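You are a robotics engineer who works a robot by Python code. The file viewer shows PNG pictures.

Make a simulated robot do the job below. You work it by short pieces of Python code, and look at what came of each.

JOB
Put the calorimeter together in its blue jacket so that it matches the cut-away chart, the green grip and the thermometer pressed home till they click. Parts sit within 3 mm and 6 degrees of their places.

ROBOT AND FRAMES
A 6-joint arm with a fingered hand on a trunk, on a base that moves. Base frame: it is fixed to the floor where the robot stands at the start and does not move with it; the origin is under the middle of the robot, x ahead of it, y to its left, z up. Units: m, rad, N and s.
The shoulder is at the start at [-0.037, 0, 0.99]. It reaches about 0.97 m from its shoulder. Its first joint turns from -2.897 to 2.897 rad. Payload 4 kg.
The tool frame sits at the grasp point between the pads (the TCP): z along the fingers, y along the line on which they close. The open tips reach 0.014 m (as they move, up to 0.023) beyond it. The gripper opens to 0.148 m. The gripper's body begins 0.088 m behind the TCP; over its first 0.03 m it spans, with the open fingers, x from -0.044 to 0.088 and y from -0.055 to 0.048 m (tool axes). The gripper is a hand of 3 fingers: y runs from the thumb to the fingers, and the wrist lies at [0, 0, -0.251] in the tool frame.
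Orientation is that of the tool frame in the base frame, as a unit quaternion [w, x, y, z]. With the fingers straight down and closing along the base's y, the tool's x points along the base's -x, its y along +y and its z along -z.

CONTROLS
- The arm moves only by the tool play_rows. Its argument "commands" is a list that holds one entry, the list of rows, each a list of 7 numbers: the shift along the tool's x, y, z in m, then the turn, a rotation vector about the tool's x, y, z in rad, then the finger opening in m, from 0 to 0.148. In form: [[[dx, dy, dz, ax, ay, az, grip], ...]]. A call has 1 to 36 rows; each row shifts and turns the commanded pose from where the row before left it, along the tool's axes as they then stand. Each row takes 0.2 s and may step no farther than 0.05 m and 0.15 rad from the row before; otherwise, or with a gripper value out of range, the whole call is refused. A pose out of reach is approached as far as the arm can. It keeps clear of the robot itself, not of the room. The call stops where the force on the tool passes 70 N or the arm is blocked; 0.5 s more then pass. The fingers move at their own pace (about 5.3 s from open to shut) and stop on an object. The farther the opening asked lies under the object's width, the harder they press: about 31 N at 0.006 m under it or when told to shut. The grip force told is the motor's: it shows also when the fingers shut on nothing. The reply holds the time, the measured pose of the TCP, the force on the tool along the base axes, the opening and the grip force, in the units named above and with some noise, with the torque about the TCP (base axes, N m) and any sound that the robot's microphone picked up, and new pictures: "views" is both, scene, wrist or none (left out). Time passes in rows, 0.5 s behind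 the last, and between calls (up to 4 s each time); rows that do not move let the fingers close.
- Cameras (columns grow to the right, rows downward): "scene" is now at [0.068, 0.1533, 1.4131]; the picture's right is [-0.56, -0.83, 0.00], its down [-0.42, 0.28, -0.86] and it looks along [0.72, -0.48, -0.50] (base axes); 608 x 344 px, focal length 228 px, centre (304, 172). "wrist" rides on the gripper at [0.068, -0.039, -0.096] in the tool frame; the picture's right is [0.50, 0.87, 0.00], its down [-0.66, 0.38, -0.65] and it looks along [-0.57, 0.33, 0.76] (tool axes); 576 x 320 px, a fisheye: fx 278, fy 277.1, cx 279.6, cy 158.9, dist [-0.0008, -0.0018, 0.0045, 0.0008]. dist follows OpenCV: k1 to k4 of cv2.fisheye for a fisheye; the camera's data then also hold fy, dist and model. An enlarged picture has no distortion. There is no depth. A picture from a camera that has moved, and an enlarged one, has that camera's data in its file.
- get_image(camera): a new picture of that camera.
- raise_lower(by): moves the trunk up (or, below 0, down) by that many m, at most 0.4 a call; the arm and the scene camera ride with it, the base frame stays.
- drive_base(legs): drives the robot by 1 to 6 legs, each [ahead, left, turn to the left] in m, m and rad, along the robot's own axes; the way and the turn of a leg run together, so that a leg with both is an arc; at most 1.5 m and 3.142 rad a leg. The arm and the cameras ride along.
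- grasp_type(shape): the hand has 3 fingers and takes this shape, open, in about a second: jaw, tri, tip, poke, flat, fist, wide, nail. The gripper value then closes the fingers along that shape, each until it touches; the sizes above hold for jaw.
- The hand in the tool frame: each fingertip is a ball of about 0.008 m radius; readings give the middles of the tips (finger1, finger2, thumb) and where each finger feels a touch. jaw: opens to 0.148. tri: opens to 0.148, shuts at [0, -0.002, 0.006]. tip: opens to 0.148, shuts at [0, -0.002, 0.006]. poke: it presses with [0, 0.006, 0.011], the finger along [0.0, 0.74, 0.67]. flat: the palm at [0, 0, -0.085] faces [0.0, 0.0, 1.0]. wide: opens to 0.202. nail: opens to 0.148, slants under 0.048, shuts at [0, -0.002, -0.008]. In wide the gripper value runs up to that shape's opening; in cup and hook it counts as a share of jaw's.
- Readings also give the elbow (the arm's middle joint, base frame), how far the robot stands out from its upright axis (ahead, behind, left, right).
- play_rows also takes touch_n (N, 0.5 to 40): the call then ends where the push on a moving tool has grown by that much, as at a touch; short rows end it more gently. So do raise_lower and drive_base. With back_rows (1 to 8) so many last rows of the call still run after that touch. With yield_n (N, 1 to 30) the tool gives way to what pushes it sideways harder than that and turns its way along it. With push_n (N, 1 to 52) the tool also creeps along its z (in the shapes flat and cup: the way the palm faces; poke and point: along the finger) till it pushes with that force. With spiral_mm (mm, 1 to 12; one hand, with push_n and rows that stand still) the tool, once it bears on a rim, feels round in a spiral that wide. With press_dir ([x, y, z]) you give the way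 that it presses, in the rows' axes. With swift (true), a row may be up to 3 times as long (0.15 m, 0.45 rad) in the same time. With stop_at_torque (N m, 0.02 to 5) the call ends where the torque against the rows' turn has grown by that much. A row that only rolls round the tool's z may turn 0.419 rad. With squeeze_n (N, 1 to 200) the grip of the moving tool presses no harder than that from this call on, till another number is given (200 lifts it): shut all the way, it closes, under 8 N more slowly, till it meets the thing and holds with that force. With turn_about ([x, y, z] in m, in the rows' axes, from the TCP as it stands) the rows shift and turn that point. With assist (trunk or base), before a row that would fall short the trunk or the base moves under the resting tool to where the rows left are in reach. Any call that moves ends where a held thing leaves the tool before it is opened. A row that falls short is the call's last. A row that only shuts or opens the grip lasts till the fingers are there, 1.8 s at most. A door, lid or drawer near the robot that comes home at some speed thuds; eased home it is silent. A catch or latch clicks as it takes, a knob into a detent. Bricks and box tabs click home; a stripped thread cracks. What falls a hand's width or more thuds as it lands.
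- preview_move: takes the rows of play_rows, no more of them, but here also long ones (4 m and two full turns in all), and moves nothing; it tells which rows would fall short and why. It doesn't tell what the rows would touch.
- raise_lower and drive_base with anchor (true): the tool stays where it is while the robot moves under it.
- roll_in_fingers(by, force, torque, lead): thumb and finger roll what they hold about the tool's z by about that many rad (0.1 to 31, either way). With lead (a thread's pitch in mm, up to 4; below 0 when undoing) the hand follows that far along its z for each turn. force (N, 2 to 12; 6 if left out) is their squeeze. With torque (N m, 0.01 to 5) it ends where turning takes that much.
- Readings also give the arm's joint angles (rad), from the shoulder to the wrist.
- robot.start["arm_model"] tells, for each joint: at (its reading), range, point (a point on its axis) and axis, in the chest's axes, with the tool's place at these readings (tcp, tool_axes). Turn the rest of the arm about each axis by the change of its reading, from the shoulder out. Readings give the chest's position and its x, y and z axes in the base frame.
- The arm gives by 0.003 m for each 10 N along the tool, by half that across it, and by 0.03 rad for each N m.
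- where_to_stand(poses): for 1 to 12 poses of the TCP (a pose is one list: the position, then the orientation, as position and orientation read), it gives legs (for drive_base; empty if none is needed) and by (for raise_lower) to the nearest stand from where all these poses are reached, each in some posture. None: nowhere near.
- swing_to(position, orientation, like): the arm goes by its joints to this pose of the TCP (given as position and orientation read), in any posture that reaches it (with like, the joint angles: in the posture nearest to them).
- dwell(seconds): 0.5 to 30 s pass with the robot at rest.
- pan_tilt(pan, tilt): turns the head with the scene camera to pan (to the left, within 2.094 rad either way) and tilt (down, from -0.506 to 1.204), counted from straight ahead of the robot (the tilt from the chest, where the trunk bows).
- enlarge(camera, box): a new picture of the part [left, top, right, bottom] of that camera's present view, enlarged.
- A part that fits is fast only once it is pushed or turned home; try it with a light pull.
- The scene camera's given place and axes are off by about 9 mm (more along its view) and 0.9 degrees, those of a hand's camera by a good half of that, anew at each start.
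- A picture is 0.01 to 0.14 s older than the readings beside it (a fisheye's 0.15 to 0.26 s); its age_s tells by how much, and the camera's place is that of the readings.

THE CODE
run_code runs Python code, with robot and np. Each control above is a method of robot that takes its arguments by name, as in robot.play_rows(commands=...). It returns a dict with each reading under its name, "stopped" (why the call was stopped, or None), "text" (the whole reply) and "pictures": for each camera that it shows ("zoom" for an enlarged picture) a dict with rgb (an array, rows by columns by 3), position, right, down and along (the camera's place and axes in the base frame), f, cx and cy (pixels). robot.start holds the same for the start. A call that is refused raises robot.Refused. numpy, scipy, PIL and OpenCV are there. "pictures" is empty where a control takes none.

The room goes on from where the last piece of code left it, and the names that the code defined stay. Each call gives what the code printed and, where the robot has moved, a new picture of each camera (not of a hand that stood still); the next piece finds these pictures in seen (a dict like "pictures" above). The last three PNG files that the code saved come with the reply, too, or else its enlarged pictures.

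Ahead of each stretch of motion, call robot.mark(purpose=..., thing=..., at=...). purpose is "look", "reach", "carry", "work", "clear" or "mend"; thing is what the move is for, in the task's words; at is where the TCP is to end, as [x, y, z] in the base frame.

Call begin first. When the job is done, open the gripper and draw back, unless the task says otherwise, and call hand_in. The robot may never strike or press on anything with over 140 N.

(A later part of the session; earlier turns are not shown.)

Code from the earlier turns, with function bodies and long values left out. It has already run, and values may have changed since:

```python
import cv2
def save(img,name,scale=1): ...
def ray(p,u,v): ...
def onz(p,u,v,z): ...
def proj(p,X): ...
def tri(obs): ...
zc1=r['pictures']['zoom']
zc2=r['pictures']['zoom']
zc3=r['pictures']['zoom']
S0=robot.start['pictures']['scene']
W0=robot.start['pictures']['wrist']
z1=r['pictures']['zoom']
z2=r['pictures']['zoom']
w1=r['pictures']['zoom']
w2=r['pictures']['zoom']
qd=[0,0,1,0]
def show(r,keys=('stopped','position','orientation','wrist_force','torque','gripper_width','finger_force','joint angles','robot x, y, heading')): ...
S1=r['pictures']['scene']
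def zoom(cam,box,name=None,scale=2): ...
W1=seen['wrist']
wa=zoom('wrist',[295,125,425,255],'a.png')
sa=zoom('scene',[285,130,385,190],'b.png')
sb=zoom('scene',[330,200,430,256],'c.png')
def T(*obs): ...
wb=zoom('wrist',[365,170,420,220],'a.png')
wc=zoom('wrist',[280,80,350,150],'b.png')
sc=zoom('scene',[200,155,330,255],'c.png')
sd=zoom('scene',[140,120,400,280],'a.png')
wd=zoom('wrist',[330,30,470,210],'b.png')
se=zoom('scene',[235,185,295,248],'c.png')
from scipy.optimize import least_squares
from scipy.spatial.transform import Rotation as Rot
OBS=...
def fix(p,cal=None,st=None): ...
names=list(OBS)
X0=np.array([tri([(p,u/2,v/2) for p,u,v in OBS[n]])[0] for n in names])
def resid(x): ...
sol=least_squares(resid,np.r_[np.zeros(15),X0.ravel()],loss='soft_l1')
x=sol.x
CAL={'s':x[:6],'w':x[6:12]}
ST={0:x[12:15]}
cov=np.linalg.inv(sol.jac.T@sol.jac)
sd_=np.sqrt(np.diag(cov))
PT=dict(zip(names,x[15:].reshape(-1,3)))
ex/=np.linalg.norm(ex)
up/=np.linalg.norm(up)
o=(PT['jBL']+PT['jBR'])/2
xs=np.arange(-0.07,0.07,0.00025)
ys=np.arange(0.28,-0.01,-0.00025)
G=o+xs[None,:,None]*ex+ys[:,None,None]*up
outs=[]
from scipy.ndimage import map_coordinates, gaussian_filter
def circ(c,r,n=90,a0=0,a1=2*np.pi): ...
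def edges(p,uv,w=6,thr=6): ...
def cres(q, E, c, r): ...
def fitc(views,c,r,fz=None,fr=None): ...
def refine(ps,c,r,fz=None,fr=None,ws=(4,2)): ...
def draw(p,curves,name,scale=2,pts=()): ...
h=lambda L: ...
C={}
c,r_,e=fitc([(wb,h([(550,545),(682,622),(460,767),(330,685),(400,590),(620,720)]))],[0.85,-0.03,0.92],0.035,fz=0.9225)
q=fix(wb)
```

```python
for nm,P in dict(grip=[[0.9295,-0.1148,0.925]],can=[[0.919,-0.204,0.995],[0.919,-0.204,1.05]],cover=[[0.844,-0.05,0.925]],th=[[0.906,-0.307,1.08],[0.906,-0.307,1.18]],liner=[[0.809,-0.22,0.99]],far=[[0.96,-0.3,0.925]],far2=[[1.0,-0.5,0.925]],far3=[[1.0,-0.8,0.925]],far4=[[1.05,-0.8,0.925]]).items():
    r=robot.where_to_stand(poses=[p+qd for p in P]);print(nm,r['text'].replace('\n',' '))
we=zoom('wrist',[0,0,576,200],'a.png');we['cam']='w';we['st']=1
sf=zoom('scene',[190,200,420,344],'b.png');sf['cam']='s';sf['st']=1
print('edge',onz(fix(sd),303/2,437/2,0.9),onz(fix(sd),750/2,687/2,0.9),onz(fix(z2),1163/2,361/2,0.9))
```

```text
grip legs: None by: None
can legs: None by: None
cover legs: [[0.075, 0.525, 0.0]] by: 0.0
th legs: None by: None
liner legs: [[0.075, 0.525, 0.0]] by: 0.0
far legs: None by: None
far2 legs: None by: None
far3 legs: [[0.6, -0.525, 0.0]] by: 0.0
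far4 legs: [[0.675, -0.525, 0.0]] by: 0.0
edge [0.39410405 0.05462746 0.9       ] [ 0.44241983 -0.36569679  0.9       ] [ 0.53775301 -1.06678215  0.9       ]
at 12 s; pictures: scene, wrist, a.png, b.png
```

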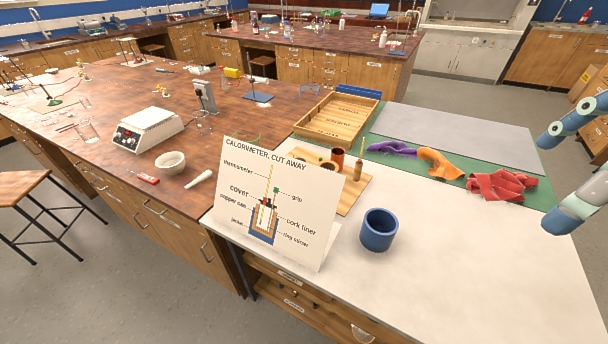

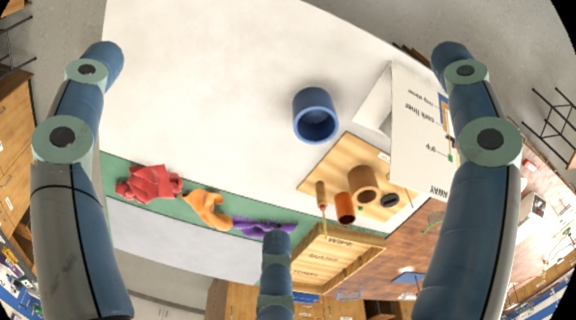

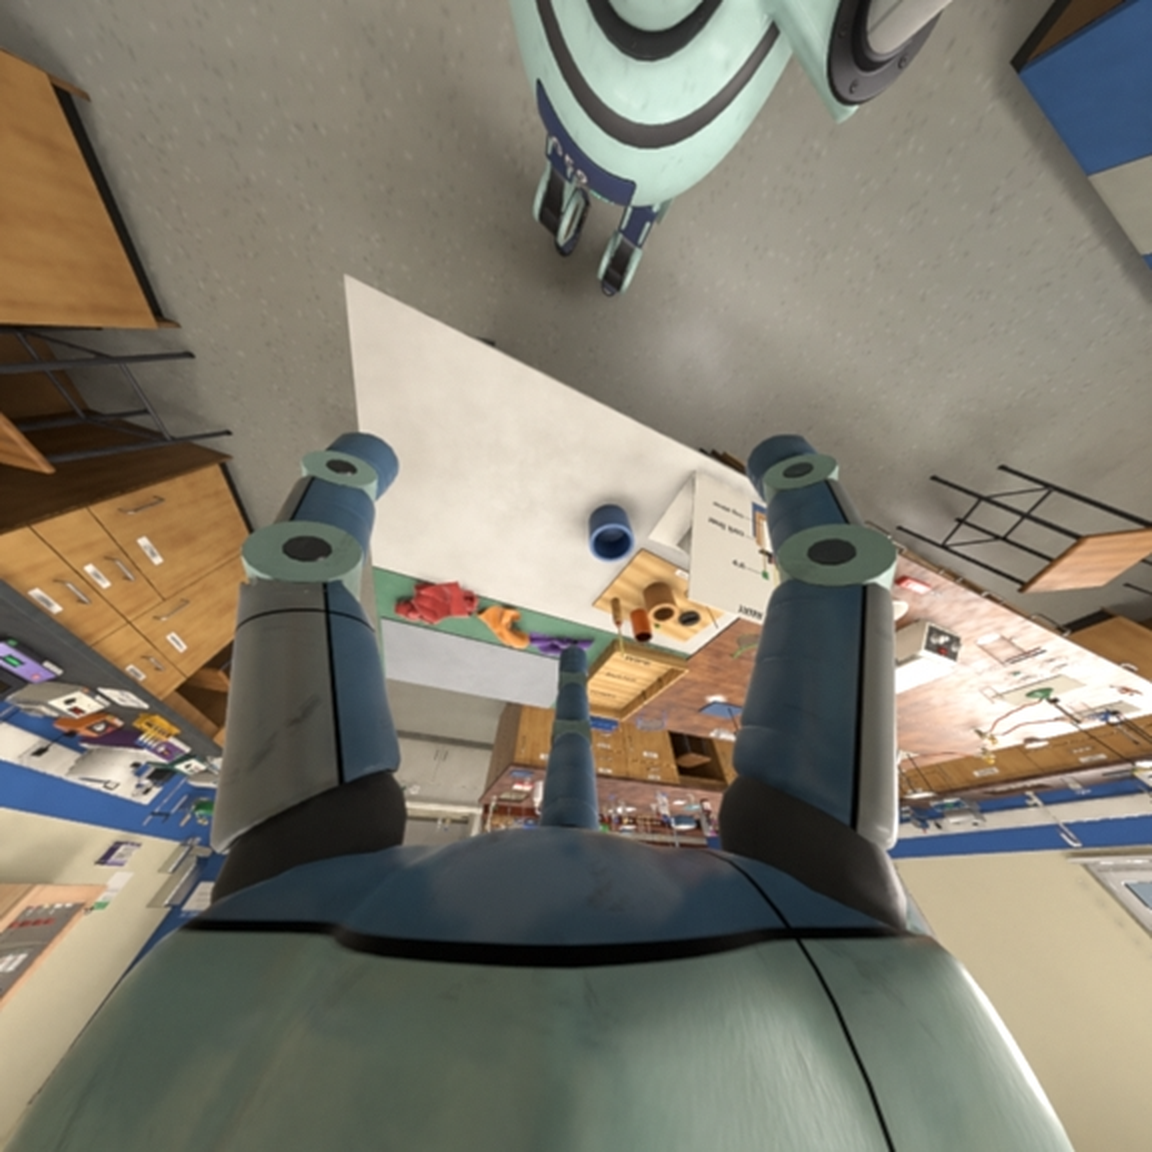

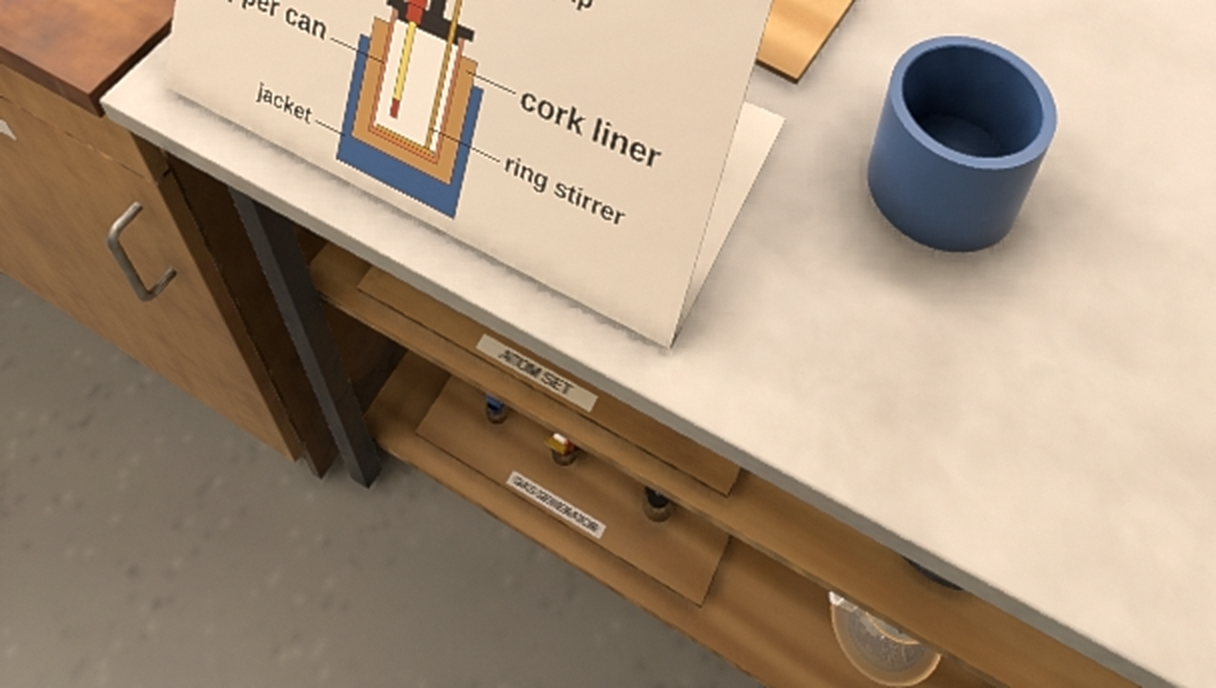

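```python
q=fix(we)
for uv in [(590,203),(560,180),(660,207),(566,255),(612,295),(843,120)]:
    print(uv,[ (onz(q,uv[0]/2,uv[1]/2,z)[:2]-[0.168,-0.8075]).round(3).tolist() for z in (0,0.4,0.9,1.1)])
for y in (-0.88,-0.8,-0.73,-0.65,-0.58,-0.5,-0.43,-0.36):
    r=robot.where_to_stand(poses=[[0.95,y,0.96]+qd]);print(y,r['text'].replace('\n',' '))
def q2R(q): return Rot.from_quat([q[1],q[2],q[3],q[0]]).as_matrix()
def R2q(R):
    q=Rot.from_matrix(R).as_quat();return [float(q[3]),*map(float,q[:3])]
P0=np.array([0.4937,-0.6815,1.4142]);R0=q2R([0.001,0.001,1,0])
for d,z in ((0.66,0.92),(0.69,0.92),(0.71,0.92),(0.75,0.92),(0.64,1.17),(0.67,1.17)):
    X=np.array([0.16+d,-0.8,z])
    r=robot.preview_move(commands=[[list(R0.T@(X-P0))+[0,0,0,0.148]]]);print(d,z,r['text'].replace('\n',' | '))
print(tri([(fix(sf),371/2,487/2),(fix(w2),627/2,428/2)]))
print('label',tri([(fix(sf),592/2,411/2),(fix(z1),1165/2,286/2)]))
```

```text
(590, 203) [[-0.069, -0.062], [0.018, -0.021], [0.127, 0.029], [0.171, 0.049]]
(560, 180) [[-0.059, -0.17], [0.026, -0.101], [0.131, -0.015], [0.174, 0.019]]
(660, 207) [[-0.18, 0.149], [-0.063, 0.133], [0.083, 0.114], [0.141, 0.106]]
(566, 255) [[0.071, -0.077], [0.121, -0.033], [0.184, 0.022], [0.209, 0.045]]
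(612, 295) [[0.072, 0.127], [0.122, 0.117], [0.184, 0.105], [0.209, 0.1]]
(843, 120) [[-0.571, 0.518], [-0.35, 0.404], [-0.075, 0.262], [0.036, 0.205]]
-0.88 legs: [[0.15, -0.075, 0.0]] by: 0.0
-0.8 legs: [[0.15, -0.075, 0.0]] by: 0.0
-0.73 legs: [[0.15, -0.075, 0.0]] by: 0.0
-0.65 legs: [[0.15, -0.075, 0.0]] by: 0.0
-0.58 legs: None by: None
-0.5 legs: None by: None
-0.43 legs: None by: None
-0.36 legs: None by: None
0.66 0.92 every row is in reach | fingertips at the last pose, as now bent (base frame): [[0.748, -0.759, 0.914], [0.89, -0.759, 0.914], [0.819, -0.882, 0.914]]
0.69 0.92 every row is in reach | fingertips at the last pose, as now bent (base frame): [[0.778, -0.759, 0.914], [0.92, -0.759, 0.914], [0.849, -0.882, 0.914]]
0.71 0.92 every row is in reach | fingertips at the last pose, as now bent (base frame): [[0.798, -0.759, 0.914], [0.94, -0.759, 0.914], [0.869, -0.882, 0.914]]
0.75 0.92 would fall short: row 1 (row 1: the arm is stretched; short by 0.04 m and 0.0 rad; no clear posture reaches the last pose from here; it does with the base 0.1 m ahead and 0.0 to the left; it does with the tool turned by [0.367, -0.367, 0.0] rad about the base axes; with assist the robot looks for a place from which the rows are in reach) | fingertips at the last pose, as now bent (base frame): [[0.838, -0.759, 0.914], [0.98, -0.759, 0.915], [0.909, -0.882, 0.914]]
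0.64 1.17 every row is in reach | fingertips at the last pose, as now bent (base frame): [[0.728, -0.759, 1.164], [0.87, -0.759, 1.164], [0.799, -0.882, 1.164]]
0.67 1.17 every row is in reach | fingertips at the last pose, as now bent (base frame): [[0.758, -0.759, 1.164], [0.9, -0.759, 1.164], [0.829, -0.882, 1.164]]
(array([ 0.4699267 ,  0.04686565, -0.02993138]), [array([-0.8,  1. ]), array([-0.5,  1.1])])
label (array([ 0.55866308, -0.26810914,  0.48507703]), [array([-0.1,  0.5]), array([-0.7, -0.7])])
at 12 s; pictures: scene, wrist
```

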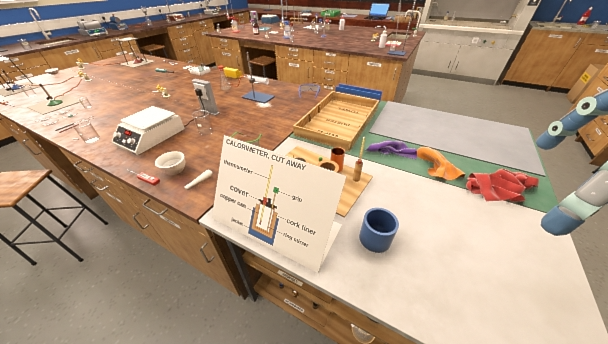

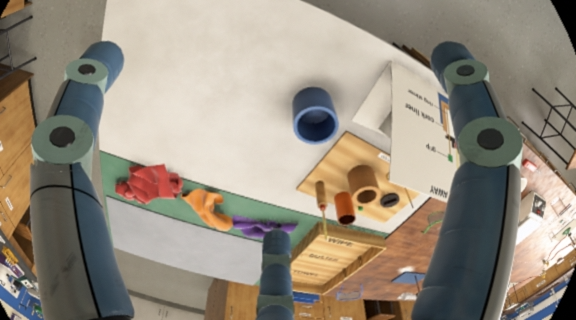

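```python
AM=robot.start['arm_model']
def fk(qj,cp,cax):
    Rm=np.eye(3);t=np.zeros(3);pts=[];axs=[]
    for i in range(7):
        p=np.array(AM['point'][i]);a=np.array(AM['axis'][i])
        pts.append(Rm@p+t);axs.append(Rm@a)
        Ri=Rot.from_rotvec(a*(qj[i]-AM['at'][i])).as_matrix()
        t=t+Rm@(p-Ri@p);Rm=Rm@Ri
    Cx=np.array(cax).T;cp=np.array(cp)
    return cp+Cx@(Rm@AM['tcp']+t),Cx@Rm@np.array(AM['tool_axes']).T,np.array(pts)@Cx.T+cp,np.array(axs)@Cx.T
s=robot.start
P,R,pts,axs=fk(s['joint angles'],s['chest position'],s['chest axes']);print(P,R.round(3),pts.round(3))
q=fix(S0)
def ldist(o,d,a,b):
    e=(b-a)/np.linalg.norm(b-a);n=np.cross(d,e);n/=np.linalg.norm(n)
    tt=np.linalg.lstsq(np.c_[d,-e],a-o,rcond=None)[0]
    return round(abs((a-o)@n),3),round(tt[1],3)
for uv in [(500,5),(700,85),(900,153),(910,195),(1000,275),(1100,315),(1216,335),(1095,380),(1130,470),(1080,590)]:
    d=ray(q,uv[0]/2,uv[1]/2);o=q['position']
    print(uv,'fore',ldist(o,d,pts[4],pts[5]),'upper',ldist(o,d,pts[1],pts[3]),'elbow axis',ldist(o,d,pts[3],pts[3]+axs[3]))
def ik(X,Rt,cp,cax,q0=(0,0.8,0,1.3,0,1.2,-1.5)):
    idx=[0,1,3,4,5,6]
    def f(x):
        qj=np.zeros(7);qj[idx]=x;P,R,_,_=fk(qj,cp,cax)
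        return np.r_[P-X,0.2*Rot.from_matrix(R@Rt.T).as_rotvec()]
    s=least_squares(f,np.array(q0,float)[idx]);qj=np.zeros(7);qj[idx]=s.x
    return qj,np.linalg.norm(s.fun)
Rd=q2R(qd)
def Ry(yaw): return Rot.from_rotvec([0,0,yaw]).as_matrix()@Rd
edge=np.linspace(PT['cTL'],PT['cTR'],60)
def clear(X,Rt,cp,cax):
    qj,e=ik(np.array(X),Rt,cp,cax);_,_,pts,_=fk(qj,cp,cax)
    f=lambda a,b: np.linalg.norm(np.linspace(a,b,40)[:,None]-edge[None],axis=2).min().round(3)
    return qj.round(2),round(e,4),'upper',f(pts[1],pts[3]),'fore',f(pts[4],pts[5]),'hand',f(pts[5],np.array(X))
cax=[[0.9966,0,-0.0827],[0,1,0],[0.0827,0,0.9966]]
for bx,by in ((0.272,-0.30),(0.262,-0.22)):
  cp=[bx-0.038,by+0.003,1.1645];print(bx,by)
  for nm,X in dict(liner=[0.809,-0.22,0.992],can=[0.919,-0.204,0.998],stir=[0.7395,-0.111,1.03],cover=[0.844,-0.05,0.925],grip=[0.9295,-0.115,0.925],th=[0.906,-0.307,1.075],th2=[0.906,-0.307,1.175],jk=[0.689,-0.481,1.01],jk2=[0.689,-0.481,1.24]).items():
    print(nm,*clear(X,Rd,cp,cax))
```

```text
[0.32357052 0.12266492 1.24349209] [[-1.    -0.002 -0.001]
 [-0.002  1.     0.   ]
 [ 0.001  0.    -1.   ]] [[-0.07  -0.     0.826]
 [-0.037 -0.     0.99 ]
 [-0.027 -0.007  1.102]
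 [ 0.029 -0.005  1.361]
 [ 0.118  0.031  1.428]
 [ 0.324  0.123  1.494]
 [ 0.324  0.123  1.424]]
(500, 5) fore (np.float64(0.035), np.float64(0.132)) upper (np.float64(0.164), np.float64(0.441)) elbow axis (np.float64(0.011), np.float64(0.252))
(700, 85) fore (np.float64(0.037), np.float64(0.058)) upper (np.float64(0.142), np.float64(0.443)) elbow axis (np.float64(0.019), np.float64(0.409))
(900, 153) fore (np.float64(0.035), np.float64(0.005)) upper (np.float64(0.103), np.float64(0.428)) elbow axis (np.float64(0.11), np.float64(1.031))
(910, 195) fore (np.float64(0.042), np.float64(-0.002)) upper (np.float64(0.1), np.float64(0.419)) elbow axis (np.float64(0.1), np.float64(-0.442))
(1000, 275) fore (np.float64(0.05), np.float64(-0.026)) upper (np.float64(0.08), np.float64(0.398)) elbow axis (np.float64(0.055), np.float64(-0.229))
(1100, 315) fore (np.float64(0.05), np.float64(-0.044)) upper (np.float64(0.06), np.float64(0.387)) elbow axis (np.float64(0.034), np.float64(-0.135))
(1216, 335) fore (np.float64(0.045), np.float64(-0.061)) upper (np.float64(0.042), np.float64(0.385)) elbow axis (np.float64(0.017), np.float64(-0.087))
(1095, 380) fore (np.float64(0.061), np.float64(-0.049)) upper (np.float64(0.058), np.float64(0.37)) elbow axis (np.float64(0.048), np.float64(-0.072))
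(1130, 470) fore (np.float64(0.073), np.float64(-0.06)) upper (np.float64(0.047), np.float64(0.347)) elbow axis (np.float64(0.053), np.float64(-0.016))
(1080, 590) fore (np.float64(0.096), np.float64(-0.055)) upper (np.float64(0.047), np.float64(0.304)) elbow axis (np.float64(0.07), np.float64(0.035))
0.272 -0.3
liner [-0.14  0.58  0.    1.6  -0.02  0.88 -1.42] 0.0 upper 0.255 fore 0.185 hand 0.195
can [-0.14  0.88  0.    1.01 -0.01  1.18 -1.42] 0.0 upper 0.172 fore 0.196 hand 0.306
stir [-0.38  0.44  0.    1.73 -0.04  0.89 -1.17] 0.0 upper 0.29 fore 0.179 hand 0.139
cover [-0.4   0.88  0.    1.24 -0.04  0.95 -1.14] 0.0 upper 0.177 fore 0.16 hand 0.251
grip [-0.27  1.08  0.    0.83 -0.02  1.16 -1.29] 0.0 upper 0.108 fore 0.155 hand 0.328
th [ 0.02  0.74  0.    1.04  0.    1.28 -1.59] 0.0 upper 0.213 fore 0.236 hand 0.281
th2 [ 0.02  0.72  0.    0.79  0.    1.55 -1.59] 0.0 upper 0.219 fore 0.27 hand 0.281
jk [ 0.42  0.37  0.    1.93  0.05  0.77 -2.02] 0.0 upper 0.311 fore 0.156 hand 0.123
jk2 [ 0.43  0.14  0.    1.55  0.04  1.38 -2.01] 0.0 upper 0.34 fore 0.347 hand 0.144
0.262 -0.22
liner [ 0.01  0.59  0.    1.58  0.    0.89 -1.58] 0.0 upper 0.253 fore 0.184 hand 0.195
can [-0.02  0.89  0.    0.98 -0.    1.19 -1.55] 0.0 upper 0.169 fore 0.194 hand 0.306
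stir [-0.22  0.41  0.    1.79 -0.02  0.87 -1.34] 0.0 upper 0.294 fore 0.179 hand 0.139
cover [-0.28  0.83  0.    1.33 -0.03  0.9  -1.28] 0.0 upper 0.187 fore 0.166 hand 0.251
grip [-0.15  1.04  0.    0.88 -0.01  1.13 -1.41] 0.0 upper 0.117 fore 0.16 hand 0.328
th [ 0.14  0.8   0.    0.93  0.01  1.33 -1.71] 0.0 upper 0.199 fore 0.225 hand 0.281
th2 [ 0.14  0.81  0.    0.62  0.01  1.63 -1.71] 0.0 upper 0.196 fore 0.253 hand 0.281
jk [ 0.56  0.47  0.    1.76  0.06  0.84 -2.16] 0.0 upper 0.302 fore 0.155 hand 0.123
jk2 [ 0.58  0.27  0.    1.37  0.05  1.43 -2.15] 0.0 upper 0.33 fore 0.343 hand 0.144
at 12 s; pictures: none, as the robot has not moved
```

```python
robot.mark(purpose='reach',thing='cork liner',at=[0.592,-0.155,1.414])
r=robot.drive_base(legs=[[0.098,0.525,0.0]]);print(r['text'])
r=robot.pan_tilt(pan=-0.45,tilt=0.75);print(r['text'])
LAST=r
```

```text
t: 16.9
position: [0.591, -0.1598, 1.415]
orientation: [0.001, 0.0, 1.0, 0.0]
wrist_force: [1.5, -0.5, 0.6]
torque: [0.01, 0.0, 0.0]
gripper_width: 0.1479
finger_force: 0.1
shape: jaw
fingertips: [[0.0711, 0.0415, 0.0061], [-0.0716, 0.0409, 0.0059], [0.0004, -0.0811, 0.0056]]
joint angles: [-0.401, -0.094, 0.0, 1.323, -0.035, 1.836, -1.18]
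elbow: [0.2877, -0.2806, 1.537]
trunk travel left (down, up): [-0.309, 0.008]
robot x, y, heading: [0.2623, -0.2812, 0.005]
stands out: [0.406, 0.26, 0.388, 0.26]
chest position: [0.227, -0.2825, 1.1645]
chest axes: [[0.9966, -0.0008, -0.0827], [0.0008, 1.0, 0.0006], [0.0827, -0.0006, 0.9966]]
head pan, tilt: [0.602, 0.721]
t: 18.6
position: [0.5901, -0.1571, 1.4148]
orientation: [0.001, 0.0, 1.0, 0.0]
wrist_force: [-0.1, 0.0, -0.3]
torque: [-0.01, 0.0, 0.0]
gripper_width: 0.1479
finger_force: 0.0
shape: jaw
fingertips: [[0.0711, 0.0415, 0.0061], [-0.0716, 0.0409, 0.0059], [0.0004, -0.0811, 0.0056]]
joint angles: [-0.401, -0.094, 0.0, 1.323, -0.035, 1.836, -1.18]
elbow: [0.2877, -0.2806, 1.537]
trunk travel left (down, up): [-0.309, 0.008]
robot x, y, heading: [0.2623, -0.281, 0.005]
stands out: [0.406, 0.26, 0.36, 0.26]
chest position: [0.2277, -0.2809, 1.165]
chest axes: [[0.9966, -0.0008, -0.0827], [0.0008, 1.0, 0.0], [0.0827, -0.0001, 0.9966]]
head pan, tilt: [-0.449, 0.749]
at 19 s; pictures: scene, wrist
```

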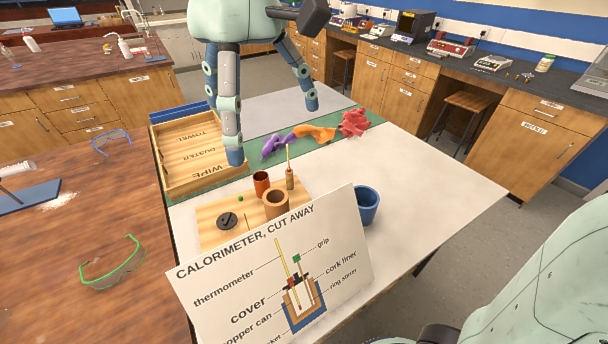

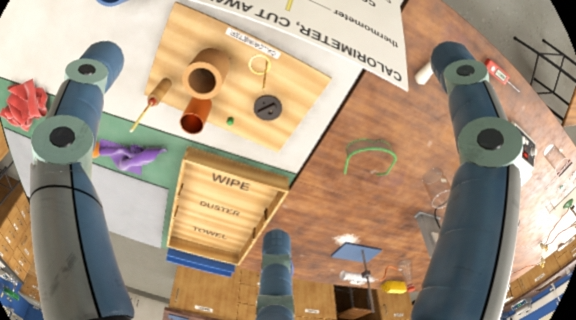

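```python
STN=2
def zoom(cam,box,name=None,scale=2):
    r=robot.enlarge(camera=cam,box=[int(round(b)) for b in box]);p=r['pictures']['zoom'];p['cam']=cam[0];p['st']=STN
    if name: save(p['rgb'],name,scale)
    return p
w2a=zoom('wrist',[125,0,335,155],'a.png')
s2a=zoom('scene',[185,135,325,255],'b.png')
s2b=zoom('scene',[270,170,390,290],'c.png')
for p in (w2a,s2a,s2b): print({k:v for k,v in p.items() if k!='rgb'})
```

```text
{'position': array([ 0.5214, -0.1987,  1.5108]), 'right': array([-0.4994,  0.8663, -0.0023]), 'down': array([0.6538, 0.3786, 0.6551]), 'along': array([ 0.5685,  0.3257, -0.7555]), 'f': 610.7, 'cx': 436.6, 'cy': 517.5, 'age_s': 0.192, 'cam': 'w', 'st': 2}
{'position': array([ 0.3192, -0.1107,  1.5633]), 'right': array([-0.4339, -0.9009,  0.    ]), 'down': array([-0.6137,  0.2956, -0.7321]), 'along': array([ 0.6596, -0.3177, -0.6811]), 'f': 655.0, 'cx': 444.5, 'cy': 106.1, 'age_s': 0.047, 'cam': 's', 'st': 2}
{'position': array([ 0.3192, -0.1107,  1.5633]), 'right': array([-0.4339, -0.9009,  0.    ]), 'down': array([-0.6137,  0.2956, -0.7321]), 'along': array([ 0.6596, -0.3177, -0.6811]), 'f': 655.0, 'cx': 229.5, 'cy': 5.7, 'age_s': 0.047, 'cam': 's', 'st': 2}
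at 19 s; pictures: a.png, b.png, c.png
```

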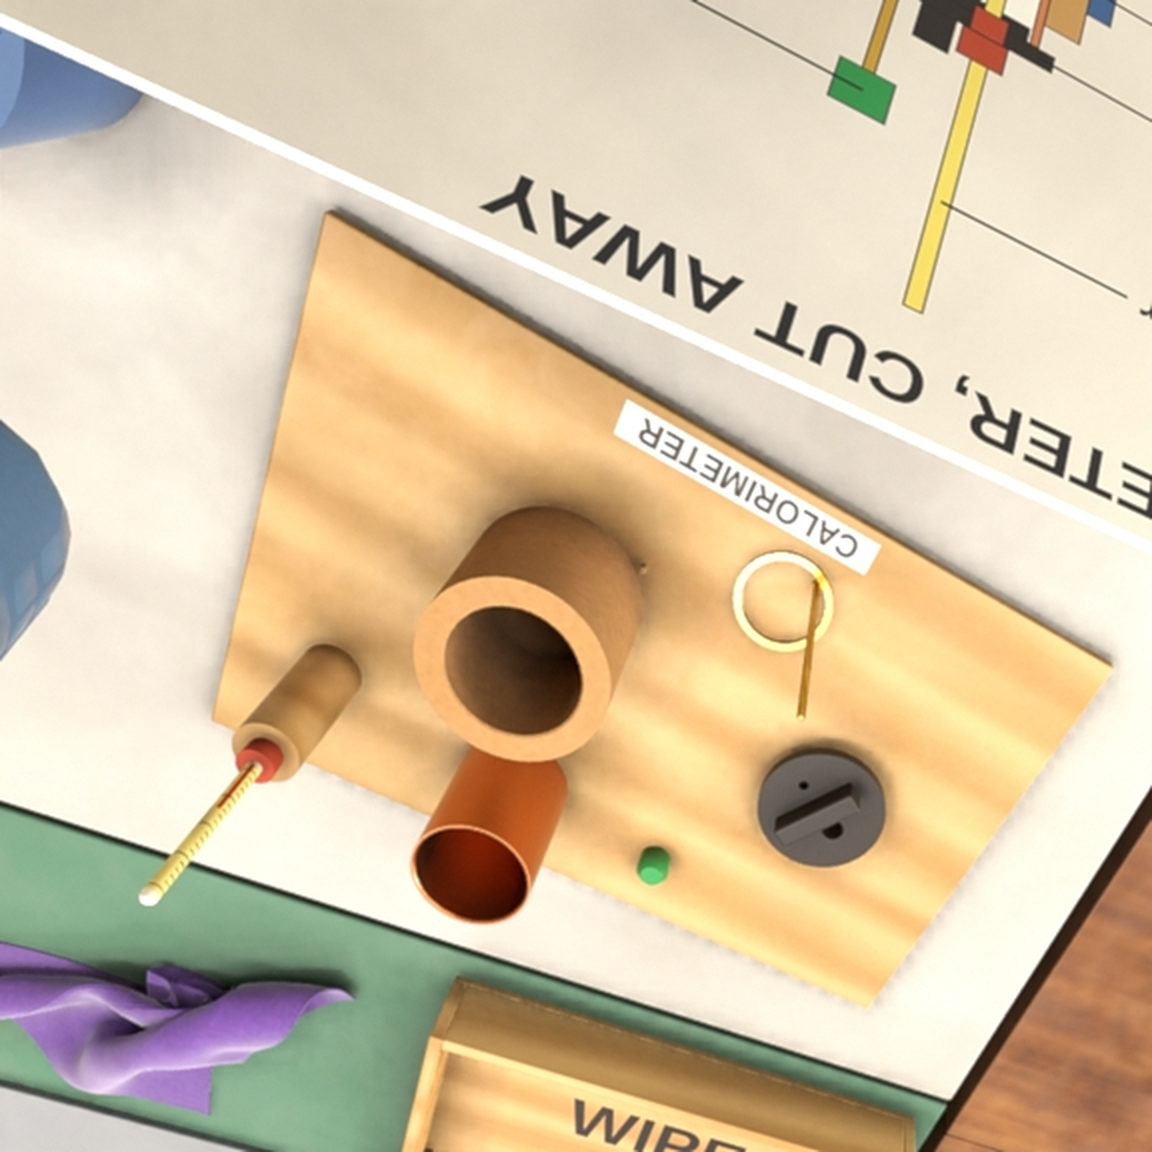

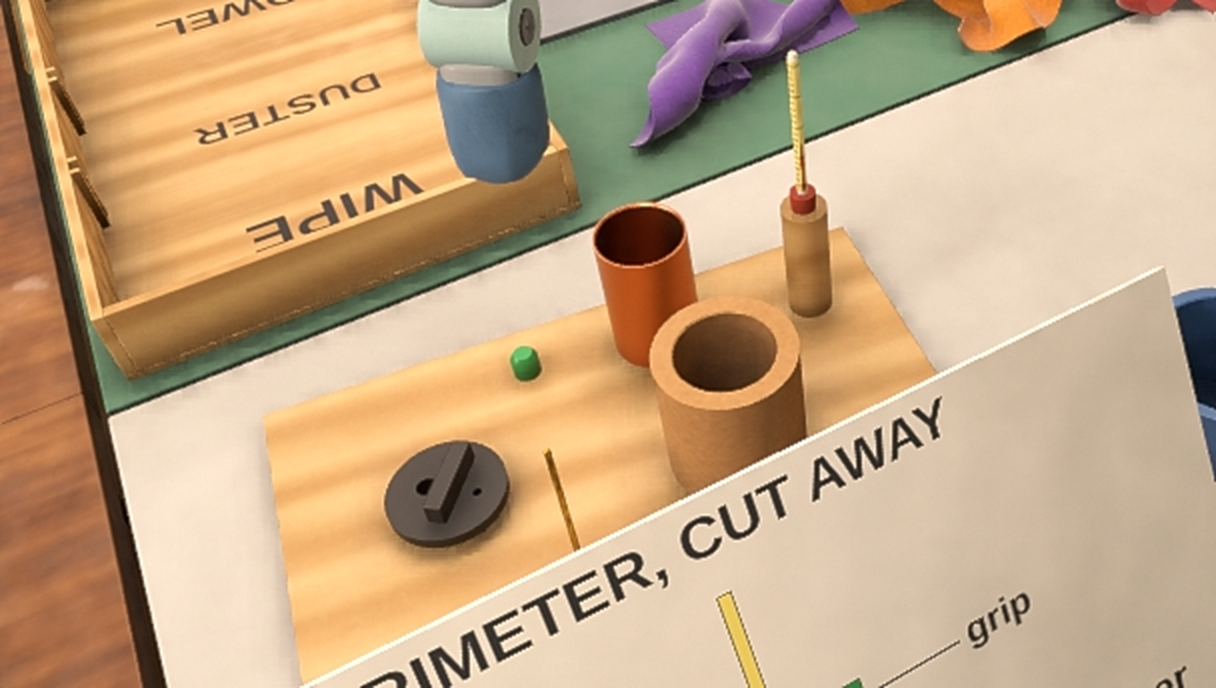

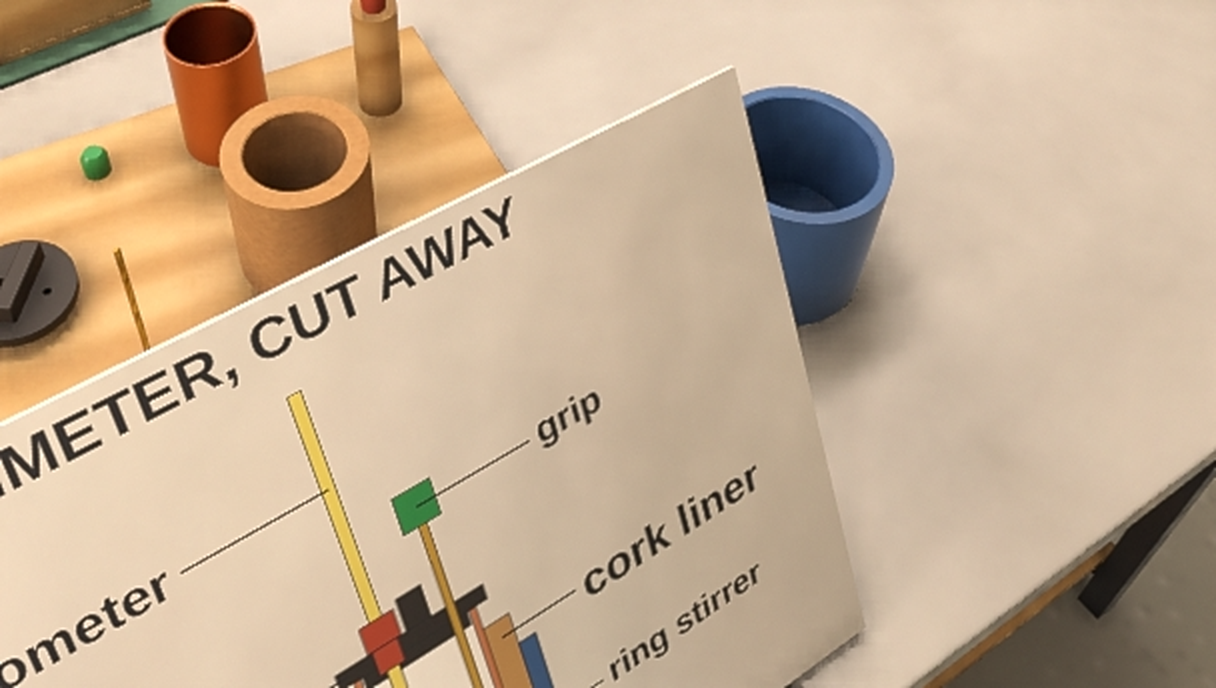

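```python
w2b=zoom('wrist',[220,50,295,130],'a.png')
w2c=zoom('wrist',[170,42,250,138],'b.png')
w2d=zoom('wrist',[70,0,190,60],'c.png')
```

```text
at 19 s; pictures: a.png, b.png, c.png
```

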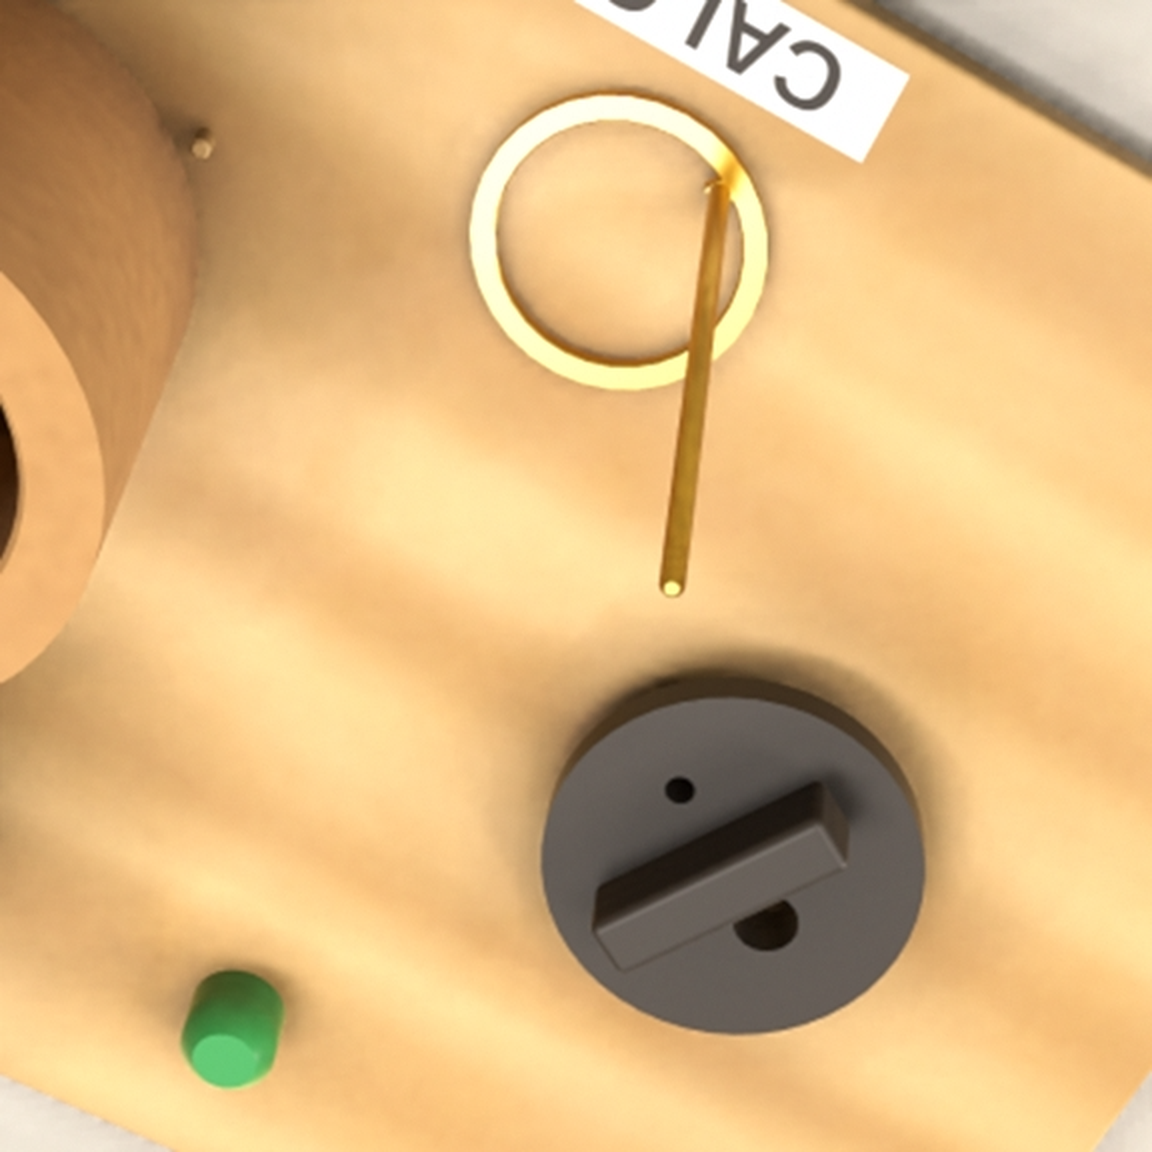

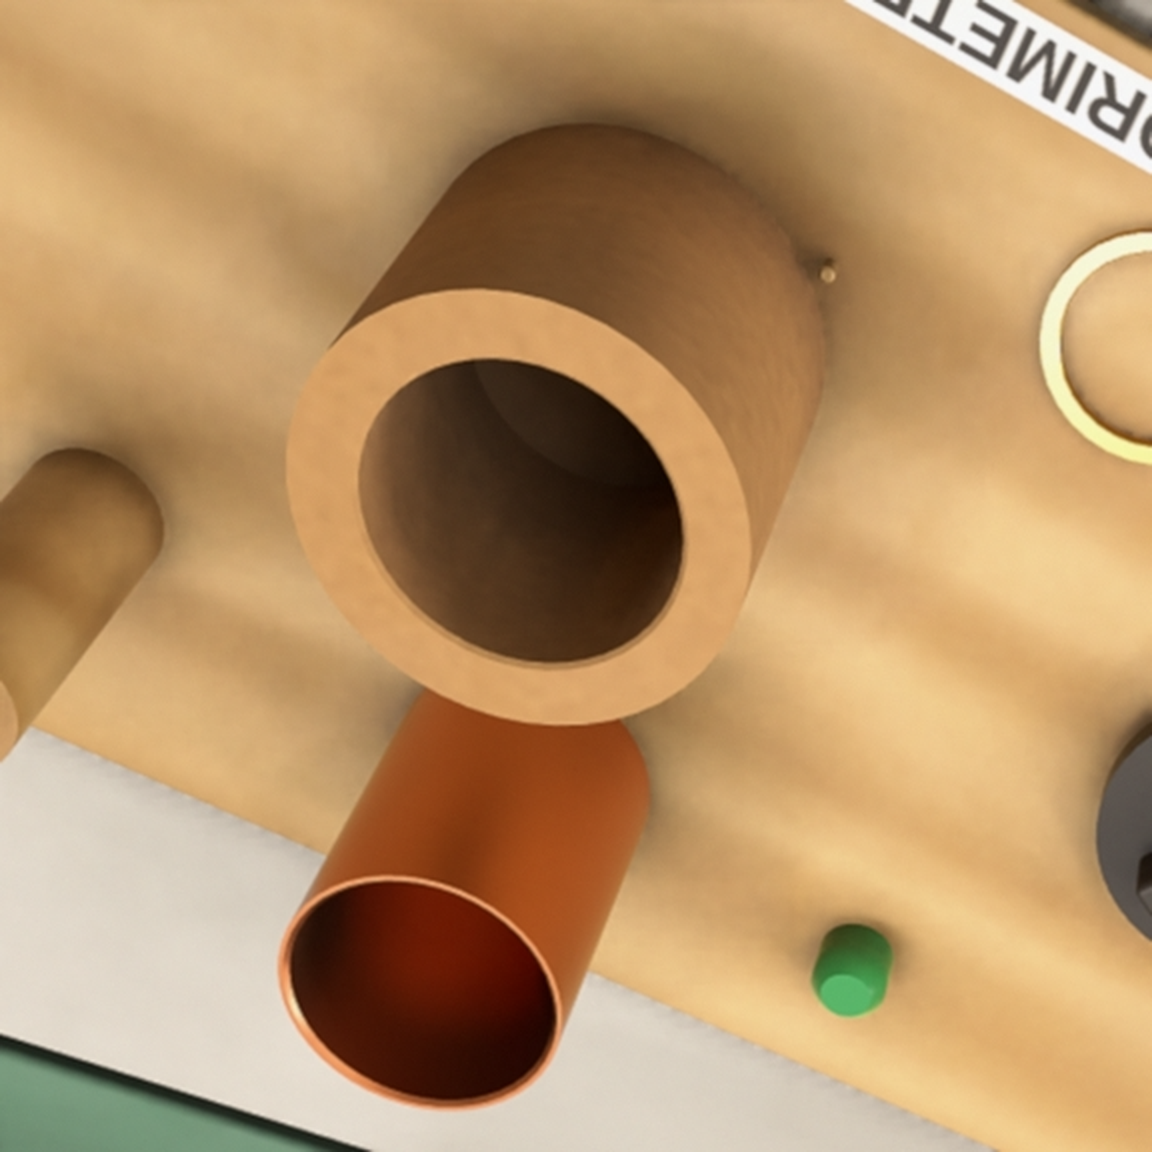

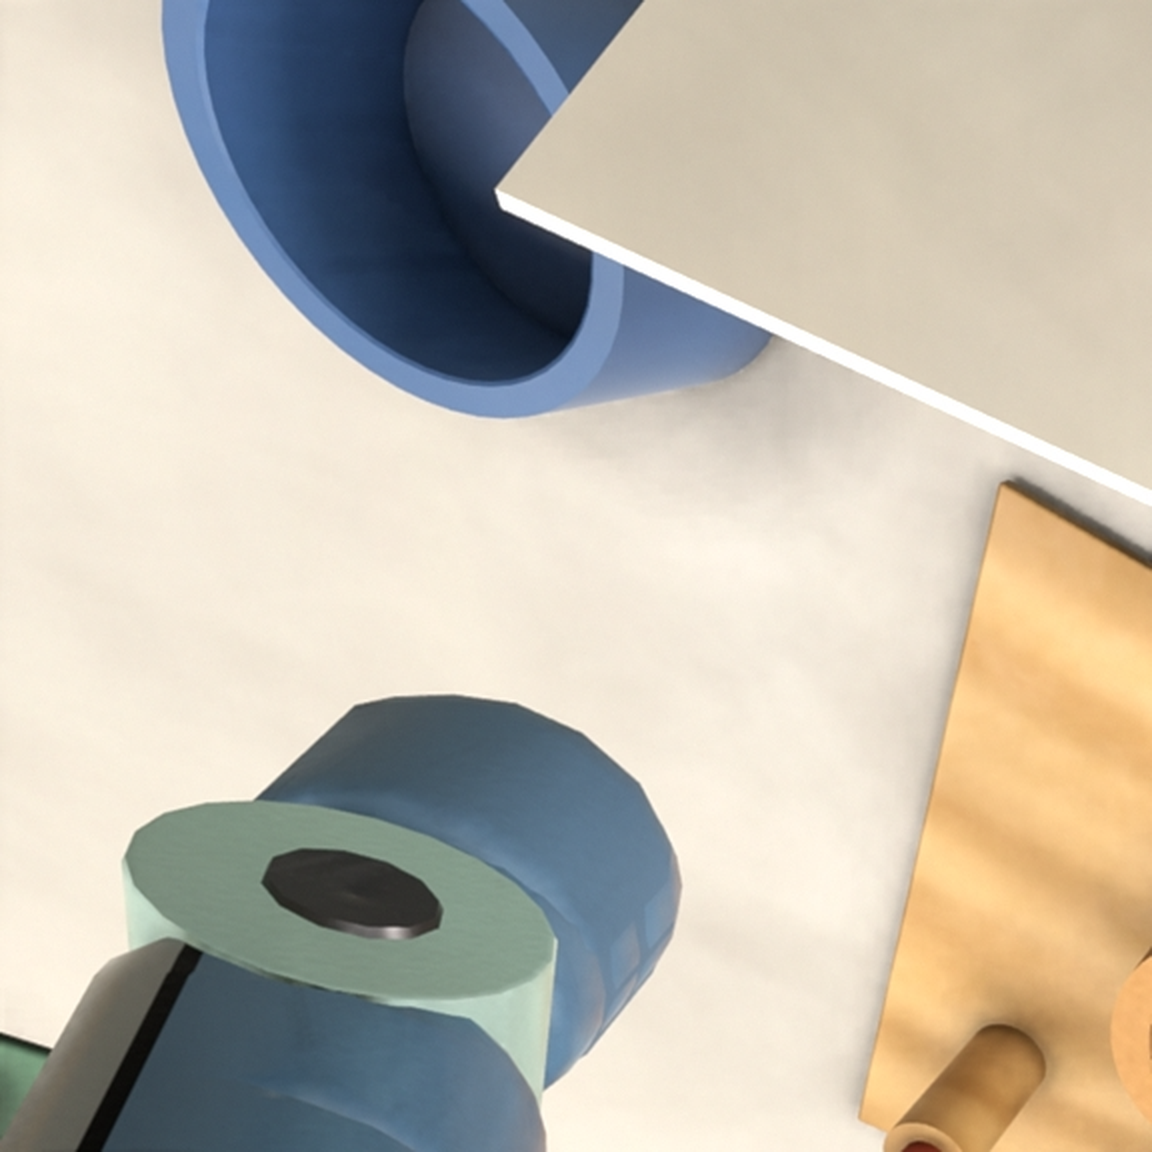

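```python
for i in range(3):
    r=robot.get_image(camera='wrist');print(r.get('position'),r.get('orientation'),r['pictures']['wrist']['position'],r['pictures']['wrist']['along'],r['text'][:80])
def add(n,*o): OBS.setdefault(n,[]).extend(o)
add('b1',(w2a,214,718),(s2a,842,228),(w2d,861,1117))
add('b2',(w2a,326,213),(w2d,1001,485))
add('b3',(w2a,871,1006),(s2a,264,415))
add('b4',(w2a,1112,666))
add('gTR',(w2a,827,94),(s2b,430,477))
add('gTL',(w2a,885,124),(s2b,391,499))
add('thTop',(w2a,912,309),(s2b,293,394),(s2a,723,595))
add('cTR',(w2d,497,188),(s2b,735,71),(s2a,1165,271))
add('jTR',(s2b,537,632))
add('thermo',(w2a,149,896),(s2a,793,56))
add('rod',(w2b,672,588),(s2a,547,451))
add('grip',(w2b,225,1059),(w2c,847,994),(s2a,524,353))
add('hole',(w2b,679.5,790),(wb,481.5,605),(s2a,477,492))
add('lab1',(w2a,627,400),(wa,687,249));add('lab2',(w2a,613,434),(wa,657,277))
add('peg',(w2b,202,149),(wb,232,177))
CO={}
def addc(n,p,c,r,w=4,mask=None,ret=False):
    # fit the circle in this picture alone, then keep its inlier edge points
    for ww in (w,2):
        E=edges(p,proj(fix(p),circ(c,r)),ww)
        if mask is not None: E=E[mask(E)]
        c,r,e=fitc([(p,E)],c,r,fz=c[2])
    d=cres(fix(p),E,c,r);E=E[np.abs(d)<max(0.8,3*e)]
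    print(n,len(E),c.round(4),round(r*2000,1),round(e,2))
    if ret: return c,r,E
    CO.setdefault(n,[]).append((p,E))
CC={k:np.r_[v[0],v[1]] for k,v in C.items()}
for n,ps in dict(jacket=[wc,sb,w2d,s2b],liner=[wa,sa,w2c,s2a],cover=[wb,w2b]).items():
    for p in ps: addc(n,p,CC[n][:3],CC[n][3],w=5 if p['st']==2 else 2)
def cres2(q,E,c,r):
    R=np.array([q['right'],q['down'],q['along']])
    d=np.c_[(E[:,0]-q['cx'])/q['f'],(E[:,1]-q['cy'])/q['f'],np.ones(len(E))]@R
    X=q['position']+d*((c[2]-q['position'][2])/d[:,2])[:,None]
    a=np.arctan2(X[:,1]-c[1],X[:,0]-c[0])
    f=lambda a: proj(q,c+r*np.c_[np.cos(a),np.sin(a),0*a])
    u=f(a);t=f(a+1e-3)-u;t/=np.linalg.norm(t,axis=1)[:,None];dd=E-u
    return dd[:,0]*t[:,1]-dd[:,1]*t[:,0]
def fix(p,cal=None,st=None):
    cal=CAL if cal is None else cal; st=ST if st is None else st
    c=cal[p['cam']]
    R=np.array([p['right'],p['down'],p['along']]).T
    U,_,Vt=np.linalg.svd(R);R=U@Vt
    pos=np.array(p['position'])+R@c[:3]
    R=R@Rot.from_rotvec(c[3:6]).as_matrix()
    k=(p['cam'],p.get('st'))
    if k in st:
        s=st[k];pos=pos+s[:3];R=Rot.from_rotvec(s[3:]).as_matrix()@R
    q=dict(p);q['position']=pos;q['right'],q['down'],q['along']=R.T
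    return q
EXTRA=[]
def BA(verbose=True):
    global CAL,ST
    names=list(OBS);cn=list(CO)
    keys=sorted({(p['cam'],p['st']) for n in names for p,_,_ in OBS[n]}|{(p['cam'],p['st']) for n in cn for p,_ in CO[n]})
    X0=[PT[n] if n in PT else tri([(fix(p),u/2,v/2) for p,u,v in OBS[n]])[0] for n in names]
    x0=np.r_[CAL['s'],CAL['w'],np.concatenate([ST.get(k,np.zeros(6)) for k in keys]),np.ravel(X0),np.concatenate([CC[n] for n in cn])]
    a=12+6*len(keys);b=a+3*len(names)
    def un(x): return {'s':x[:6],'w':x[6:12]},dict(zip(keys,x[12:a].reshape(-1,6))),dict(zip(names,x[a:b].reshape(-1,3))),dict(zip(cn,x[b:].reshape(-1,4)))
    def f(x):
        cal,st,X,Cc=un(x);res=[];cache={}
        def F(p):
            if id(p) not in cache: cache[id(p)]=fix(p,cal,st)
            return cache[id(p)]
        for n in names:
            for p,u,v in OBS[n]: res.append((proj(F(p),X[n])-[u/2,v/2])/np.hypot(0.6,p['f']*0.0003))
        for n in cn:
            for p,E in CO[n]: res.append(cres2(F(p),E,Cc[n][:3],Cc[n][3])/1.5)
        res+=[x[:3]/[0.005,0.005,0.009],x[3:6]/0.011,x[6:9]/[0.003,0.003,0.005],x[9:12]/0.006]
        for k in keys: res.append(st[k]/([0.002,0.002,0.001,0.001,0.001,0.002] if k[1]<2 else [0.0004]*3+[0.001]*3))
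        res.append([(X[i][2]-X[j][2])/0.0005 for i,j in (('b1','b2'),('b2','b3'),('b3','b4'),('cBL','cBR'),('cTL','cTR'),('jBL','jBR'))])
        for g in EXTRA: res.append(g(cal,st,X,Cc))
        return np.concatenate(res)
    s=least_squares(f,x0,loss='soft_l1',f_scale=1.5,x_scale=0.001,max_nfev=25)
    CAL,ST,X,Cc=un(s.x);PT.update(X);CC.update(Cc)
    sd=np.sqrt(np.diag(np.linalg.inv(s.jac.T@s.jac)));sc_,ss,sX,sC=un(sd)
    print('cost',round(s.cost,1),len(s.fun))
    for k in CAL: print(k,CAL[k].round(4),sc_[k].round(4))
    for k in keys[-4:] if not verbose else keys: print(k,ST[k].round(4))
    for n in names:
        e=[round(float(np.linalg.norm(proj(fix(p),PT[n])-[u/2,v/2])),1) for p,u,v in OBS[n]]
        if verbose or max(e)>2: print(n,PT[n].round(4),sX[n].round(4),e)
    for n in cn: print(n,CC[n].round(4),sC[n].round(4))
ST={}
BA()
```

```text
None None [ 0.5214 -0.1987  1.5108] [ 0.5685  0.3257 -0.7555] taken
None None [ 0.5214 -0.1987  1.5108] [ 0.5685  0.3257 -0.7555] taken
None None [ 0.5214 -0.1987  1.5108] [ 0.5685  0.3257 -0.7555] taken
jacket 87 [ 0.6887 -0.481   0.9969] 102.5 0.04
jacket 86 [ 0.6885 -0.4812  0.9969] 102.3 0.03
jacket 34 [ 0.6862 -0.4837  0.9969] 102.5 0.09
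jacket 46 [ 0.6877 -0.4864  0.9969] 94.9 0.38
liner 75 [ 0.809  -0.2202  1.0006] 85.1 0.04
liner 50 [ 0.8086 -0.2205  1.0006] 84.8 0.06
liner 75 [ 0.8063 -0.2226  1.0006] 84.9 0.11
liner 81 [ 0.8049 -0.222   1.0006] 85.0 0.18
cover 86 [ 0.8444 -0.0508  0.9225] 70.4 0.03
cover 85 [ 0.8416 -0.0539  0.9225] 70.4 0.07
cost 97.4 951
s [-0.0013  0.0013 -0.0021 -0.0009 -0.0232 -0.0088] [0.0023 0.0028 0.0033 0.0013 0.0023 0.0019]
w [ 0.002   0.0025  0.0059  0.0057 -0.006  -0.0058] [0.0018 0.0026 0.0034 0.0013 0.002  0.0022]
('s', 0) [ 0.0002 -0.0003 -0.0002 -0.0003 -0.0004  0.0013]
('s', 1) [-0.0019 -0.0001 -0.0007 -0.0003  0.0002  0.0003]
('s', 2) [ 0.     -0.      0.0001  0.0002  0.0001 -0.0002]
('w', 0) [ 0.0006 -0.0003  0.0004 -0.0004 -0.0004  0.0002]
('w', 1) [-0.0004 -0.0005 -0.0002  0.      0.0003  0.0004]
('w', 2) [ 0.      0.0001 -0.      0.0001  0.0001 -0.0001]
jBL [ 0.4512 -0.1347  0.9169] [0.0021 0.002  0.0038] [0.5, 0.7, 0.2]
jBR [ 0.4638 -0.232   0.9169] [0.002  0.002  0.0038] [0.4, 0.5, 0.2, 0.2]
jTR [ 0.511  -0.2259  0.9991] [0.002  0.002  0.0037] [0.2, 0.7, 0.4, 0.4, 0.7]
gTR [ 0.5537 -0.1981  1.0788] [0.002  0.002  0.0037] [0.4, 0.4, 0.6, 0.3, 0.5, 0.1]
gTL [ 0.5515 -0.1809  1.0793] [0.002  0.002  0.0037] [0.3, 0.2, 0.8, 0.7, 0.8, 0.3]
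thTop [ 0.5789 -0.1556  1.1316] [0.002  0.002  0.0037] [0.2, 0.3, 0.1, 0.3, 0.3, 0.3]
cBR [ 0.4785 -0.3911  0.9038] [0.0021 0.0021 0.0038] [0.3, 1.7, 1.3, 0.3]
cBL [0.4263 0.025  0.9042] [0.0023 0.0022 0.0038] [0.5, 0.4, 0.6, 0.4]
cTR [ 0.6267 -0.3733  1.166 ] [0.0019 0.002  0.0037] [0.5, 1.6, 1.2, 0.3, 1.9, 1.5]
cTL [0.5748 0.0442 1.1657] [0.0024 0.0022 0.0037] [0.1, 0.7, 0.4]
thermo [ 0.9005 -0.3075  1.116 ] [0.0021 0.0022 0.0038] [0.3, 0.8, 0.3, 0.1, 0.9, 0.3]
b1 [ 0.9599 -0.356   0.9087] [0.0023 0.0023 0.0038] [0.7, 1.0, 0.6, 0.3, 0.5]
b2 [ 0.7018 -0.3593  0.9088] [0.002  0.002  0.0038] [0.6, 1.1, 0.7, 0.2, 0.6]
b3 [0.9553 0.0432 0.9087] [0.0025 0.0025 0.0038] [0.7, 0.3, 0.7, 1.1, 1.6, 0.6]
b4 [0.6958 0.0384 0.9087] [0.0023 0.0022 0.0039] [0.0, 0.2, 0.1]
bench [0.3905 0.0693 0.898 ] [0.0023 0.0022 0.0038] [0.2, 0.4, 0.2]
rod [ 0.7346 -0.1122  1.0536] [0.002  0.0021 0.0038] [0.6, 0.1, 0.2, 0.3, 0.2]
foot [ 0.668  -0.3682  0.9054] [0.0023 0.0021 0.0042] [0.3, 0.4]
grip [ 0.9216 -0.1177  0.9258] [0.0023 0.0023 0.004 ] [1.0, 1.3, 0.3, 0.4, 0.6]
hole [ 0.8282 -0.0694  0.9243] [0.0022 0.0022 0.0039] [0.2, 0.2, 0.3]
lab1 [ 0.7045 -0.2249  0.9101] [0.002  0.0021 0.0039] [0.0, 0.0]
lab2 [ 0.7204 -0.2249  0.9102] [0.0021 0.0021 0.0039] [0.5, 0.5]
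peg [ 0.7692 -0.1889  0.9147] [0.0021 0.0021 0.0039] [0.2, 0.2]
jacket [ 0.6841 -0.4818  0.9994  0.0509] [0.002  0.0021 0.0037 0.0002]
liner [ 0.8036 -0.2214  1.0019  0.0423] [0.002  0.0021 0.0038 0.0001]
cover [ 0.8381 -0.0532  0.9244  0.035 ] [0.0022 0.0022 0.0038 0.0001]
at 19 s; pictures: none, as the robot has not moved
```

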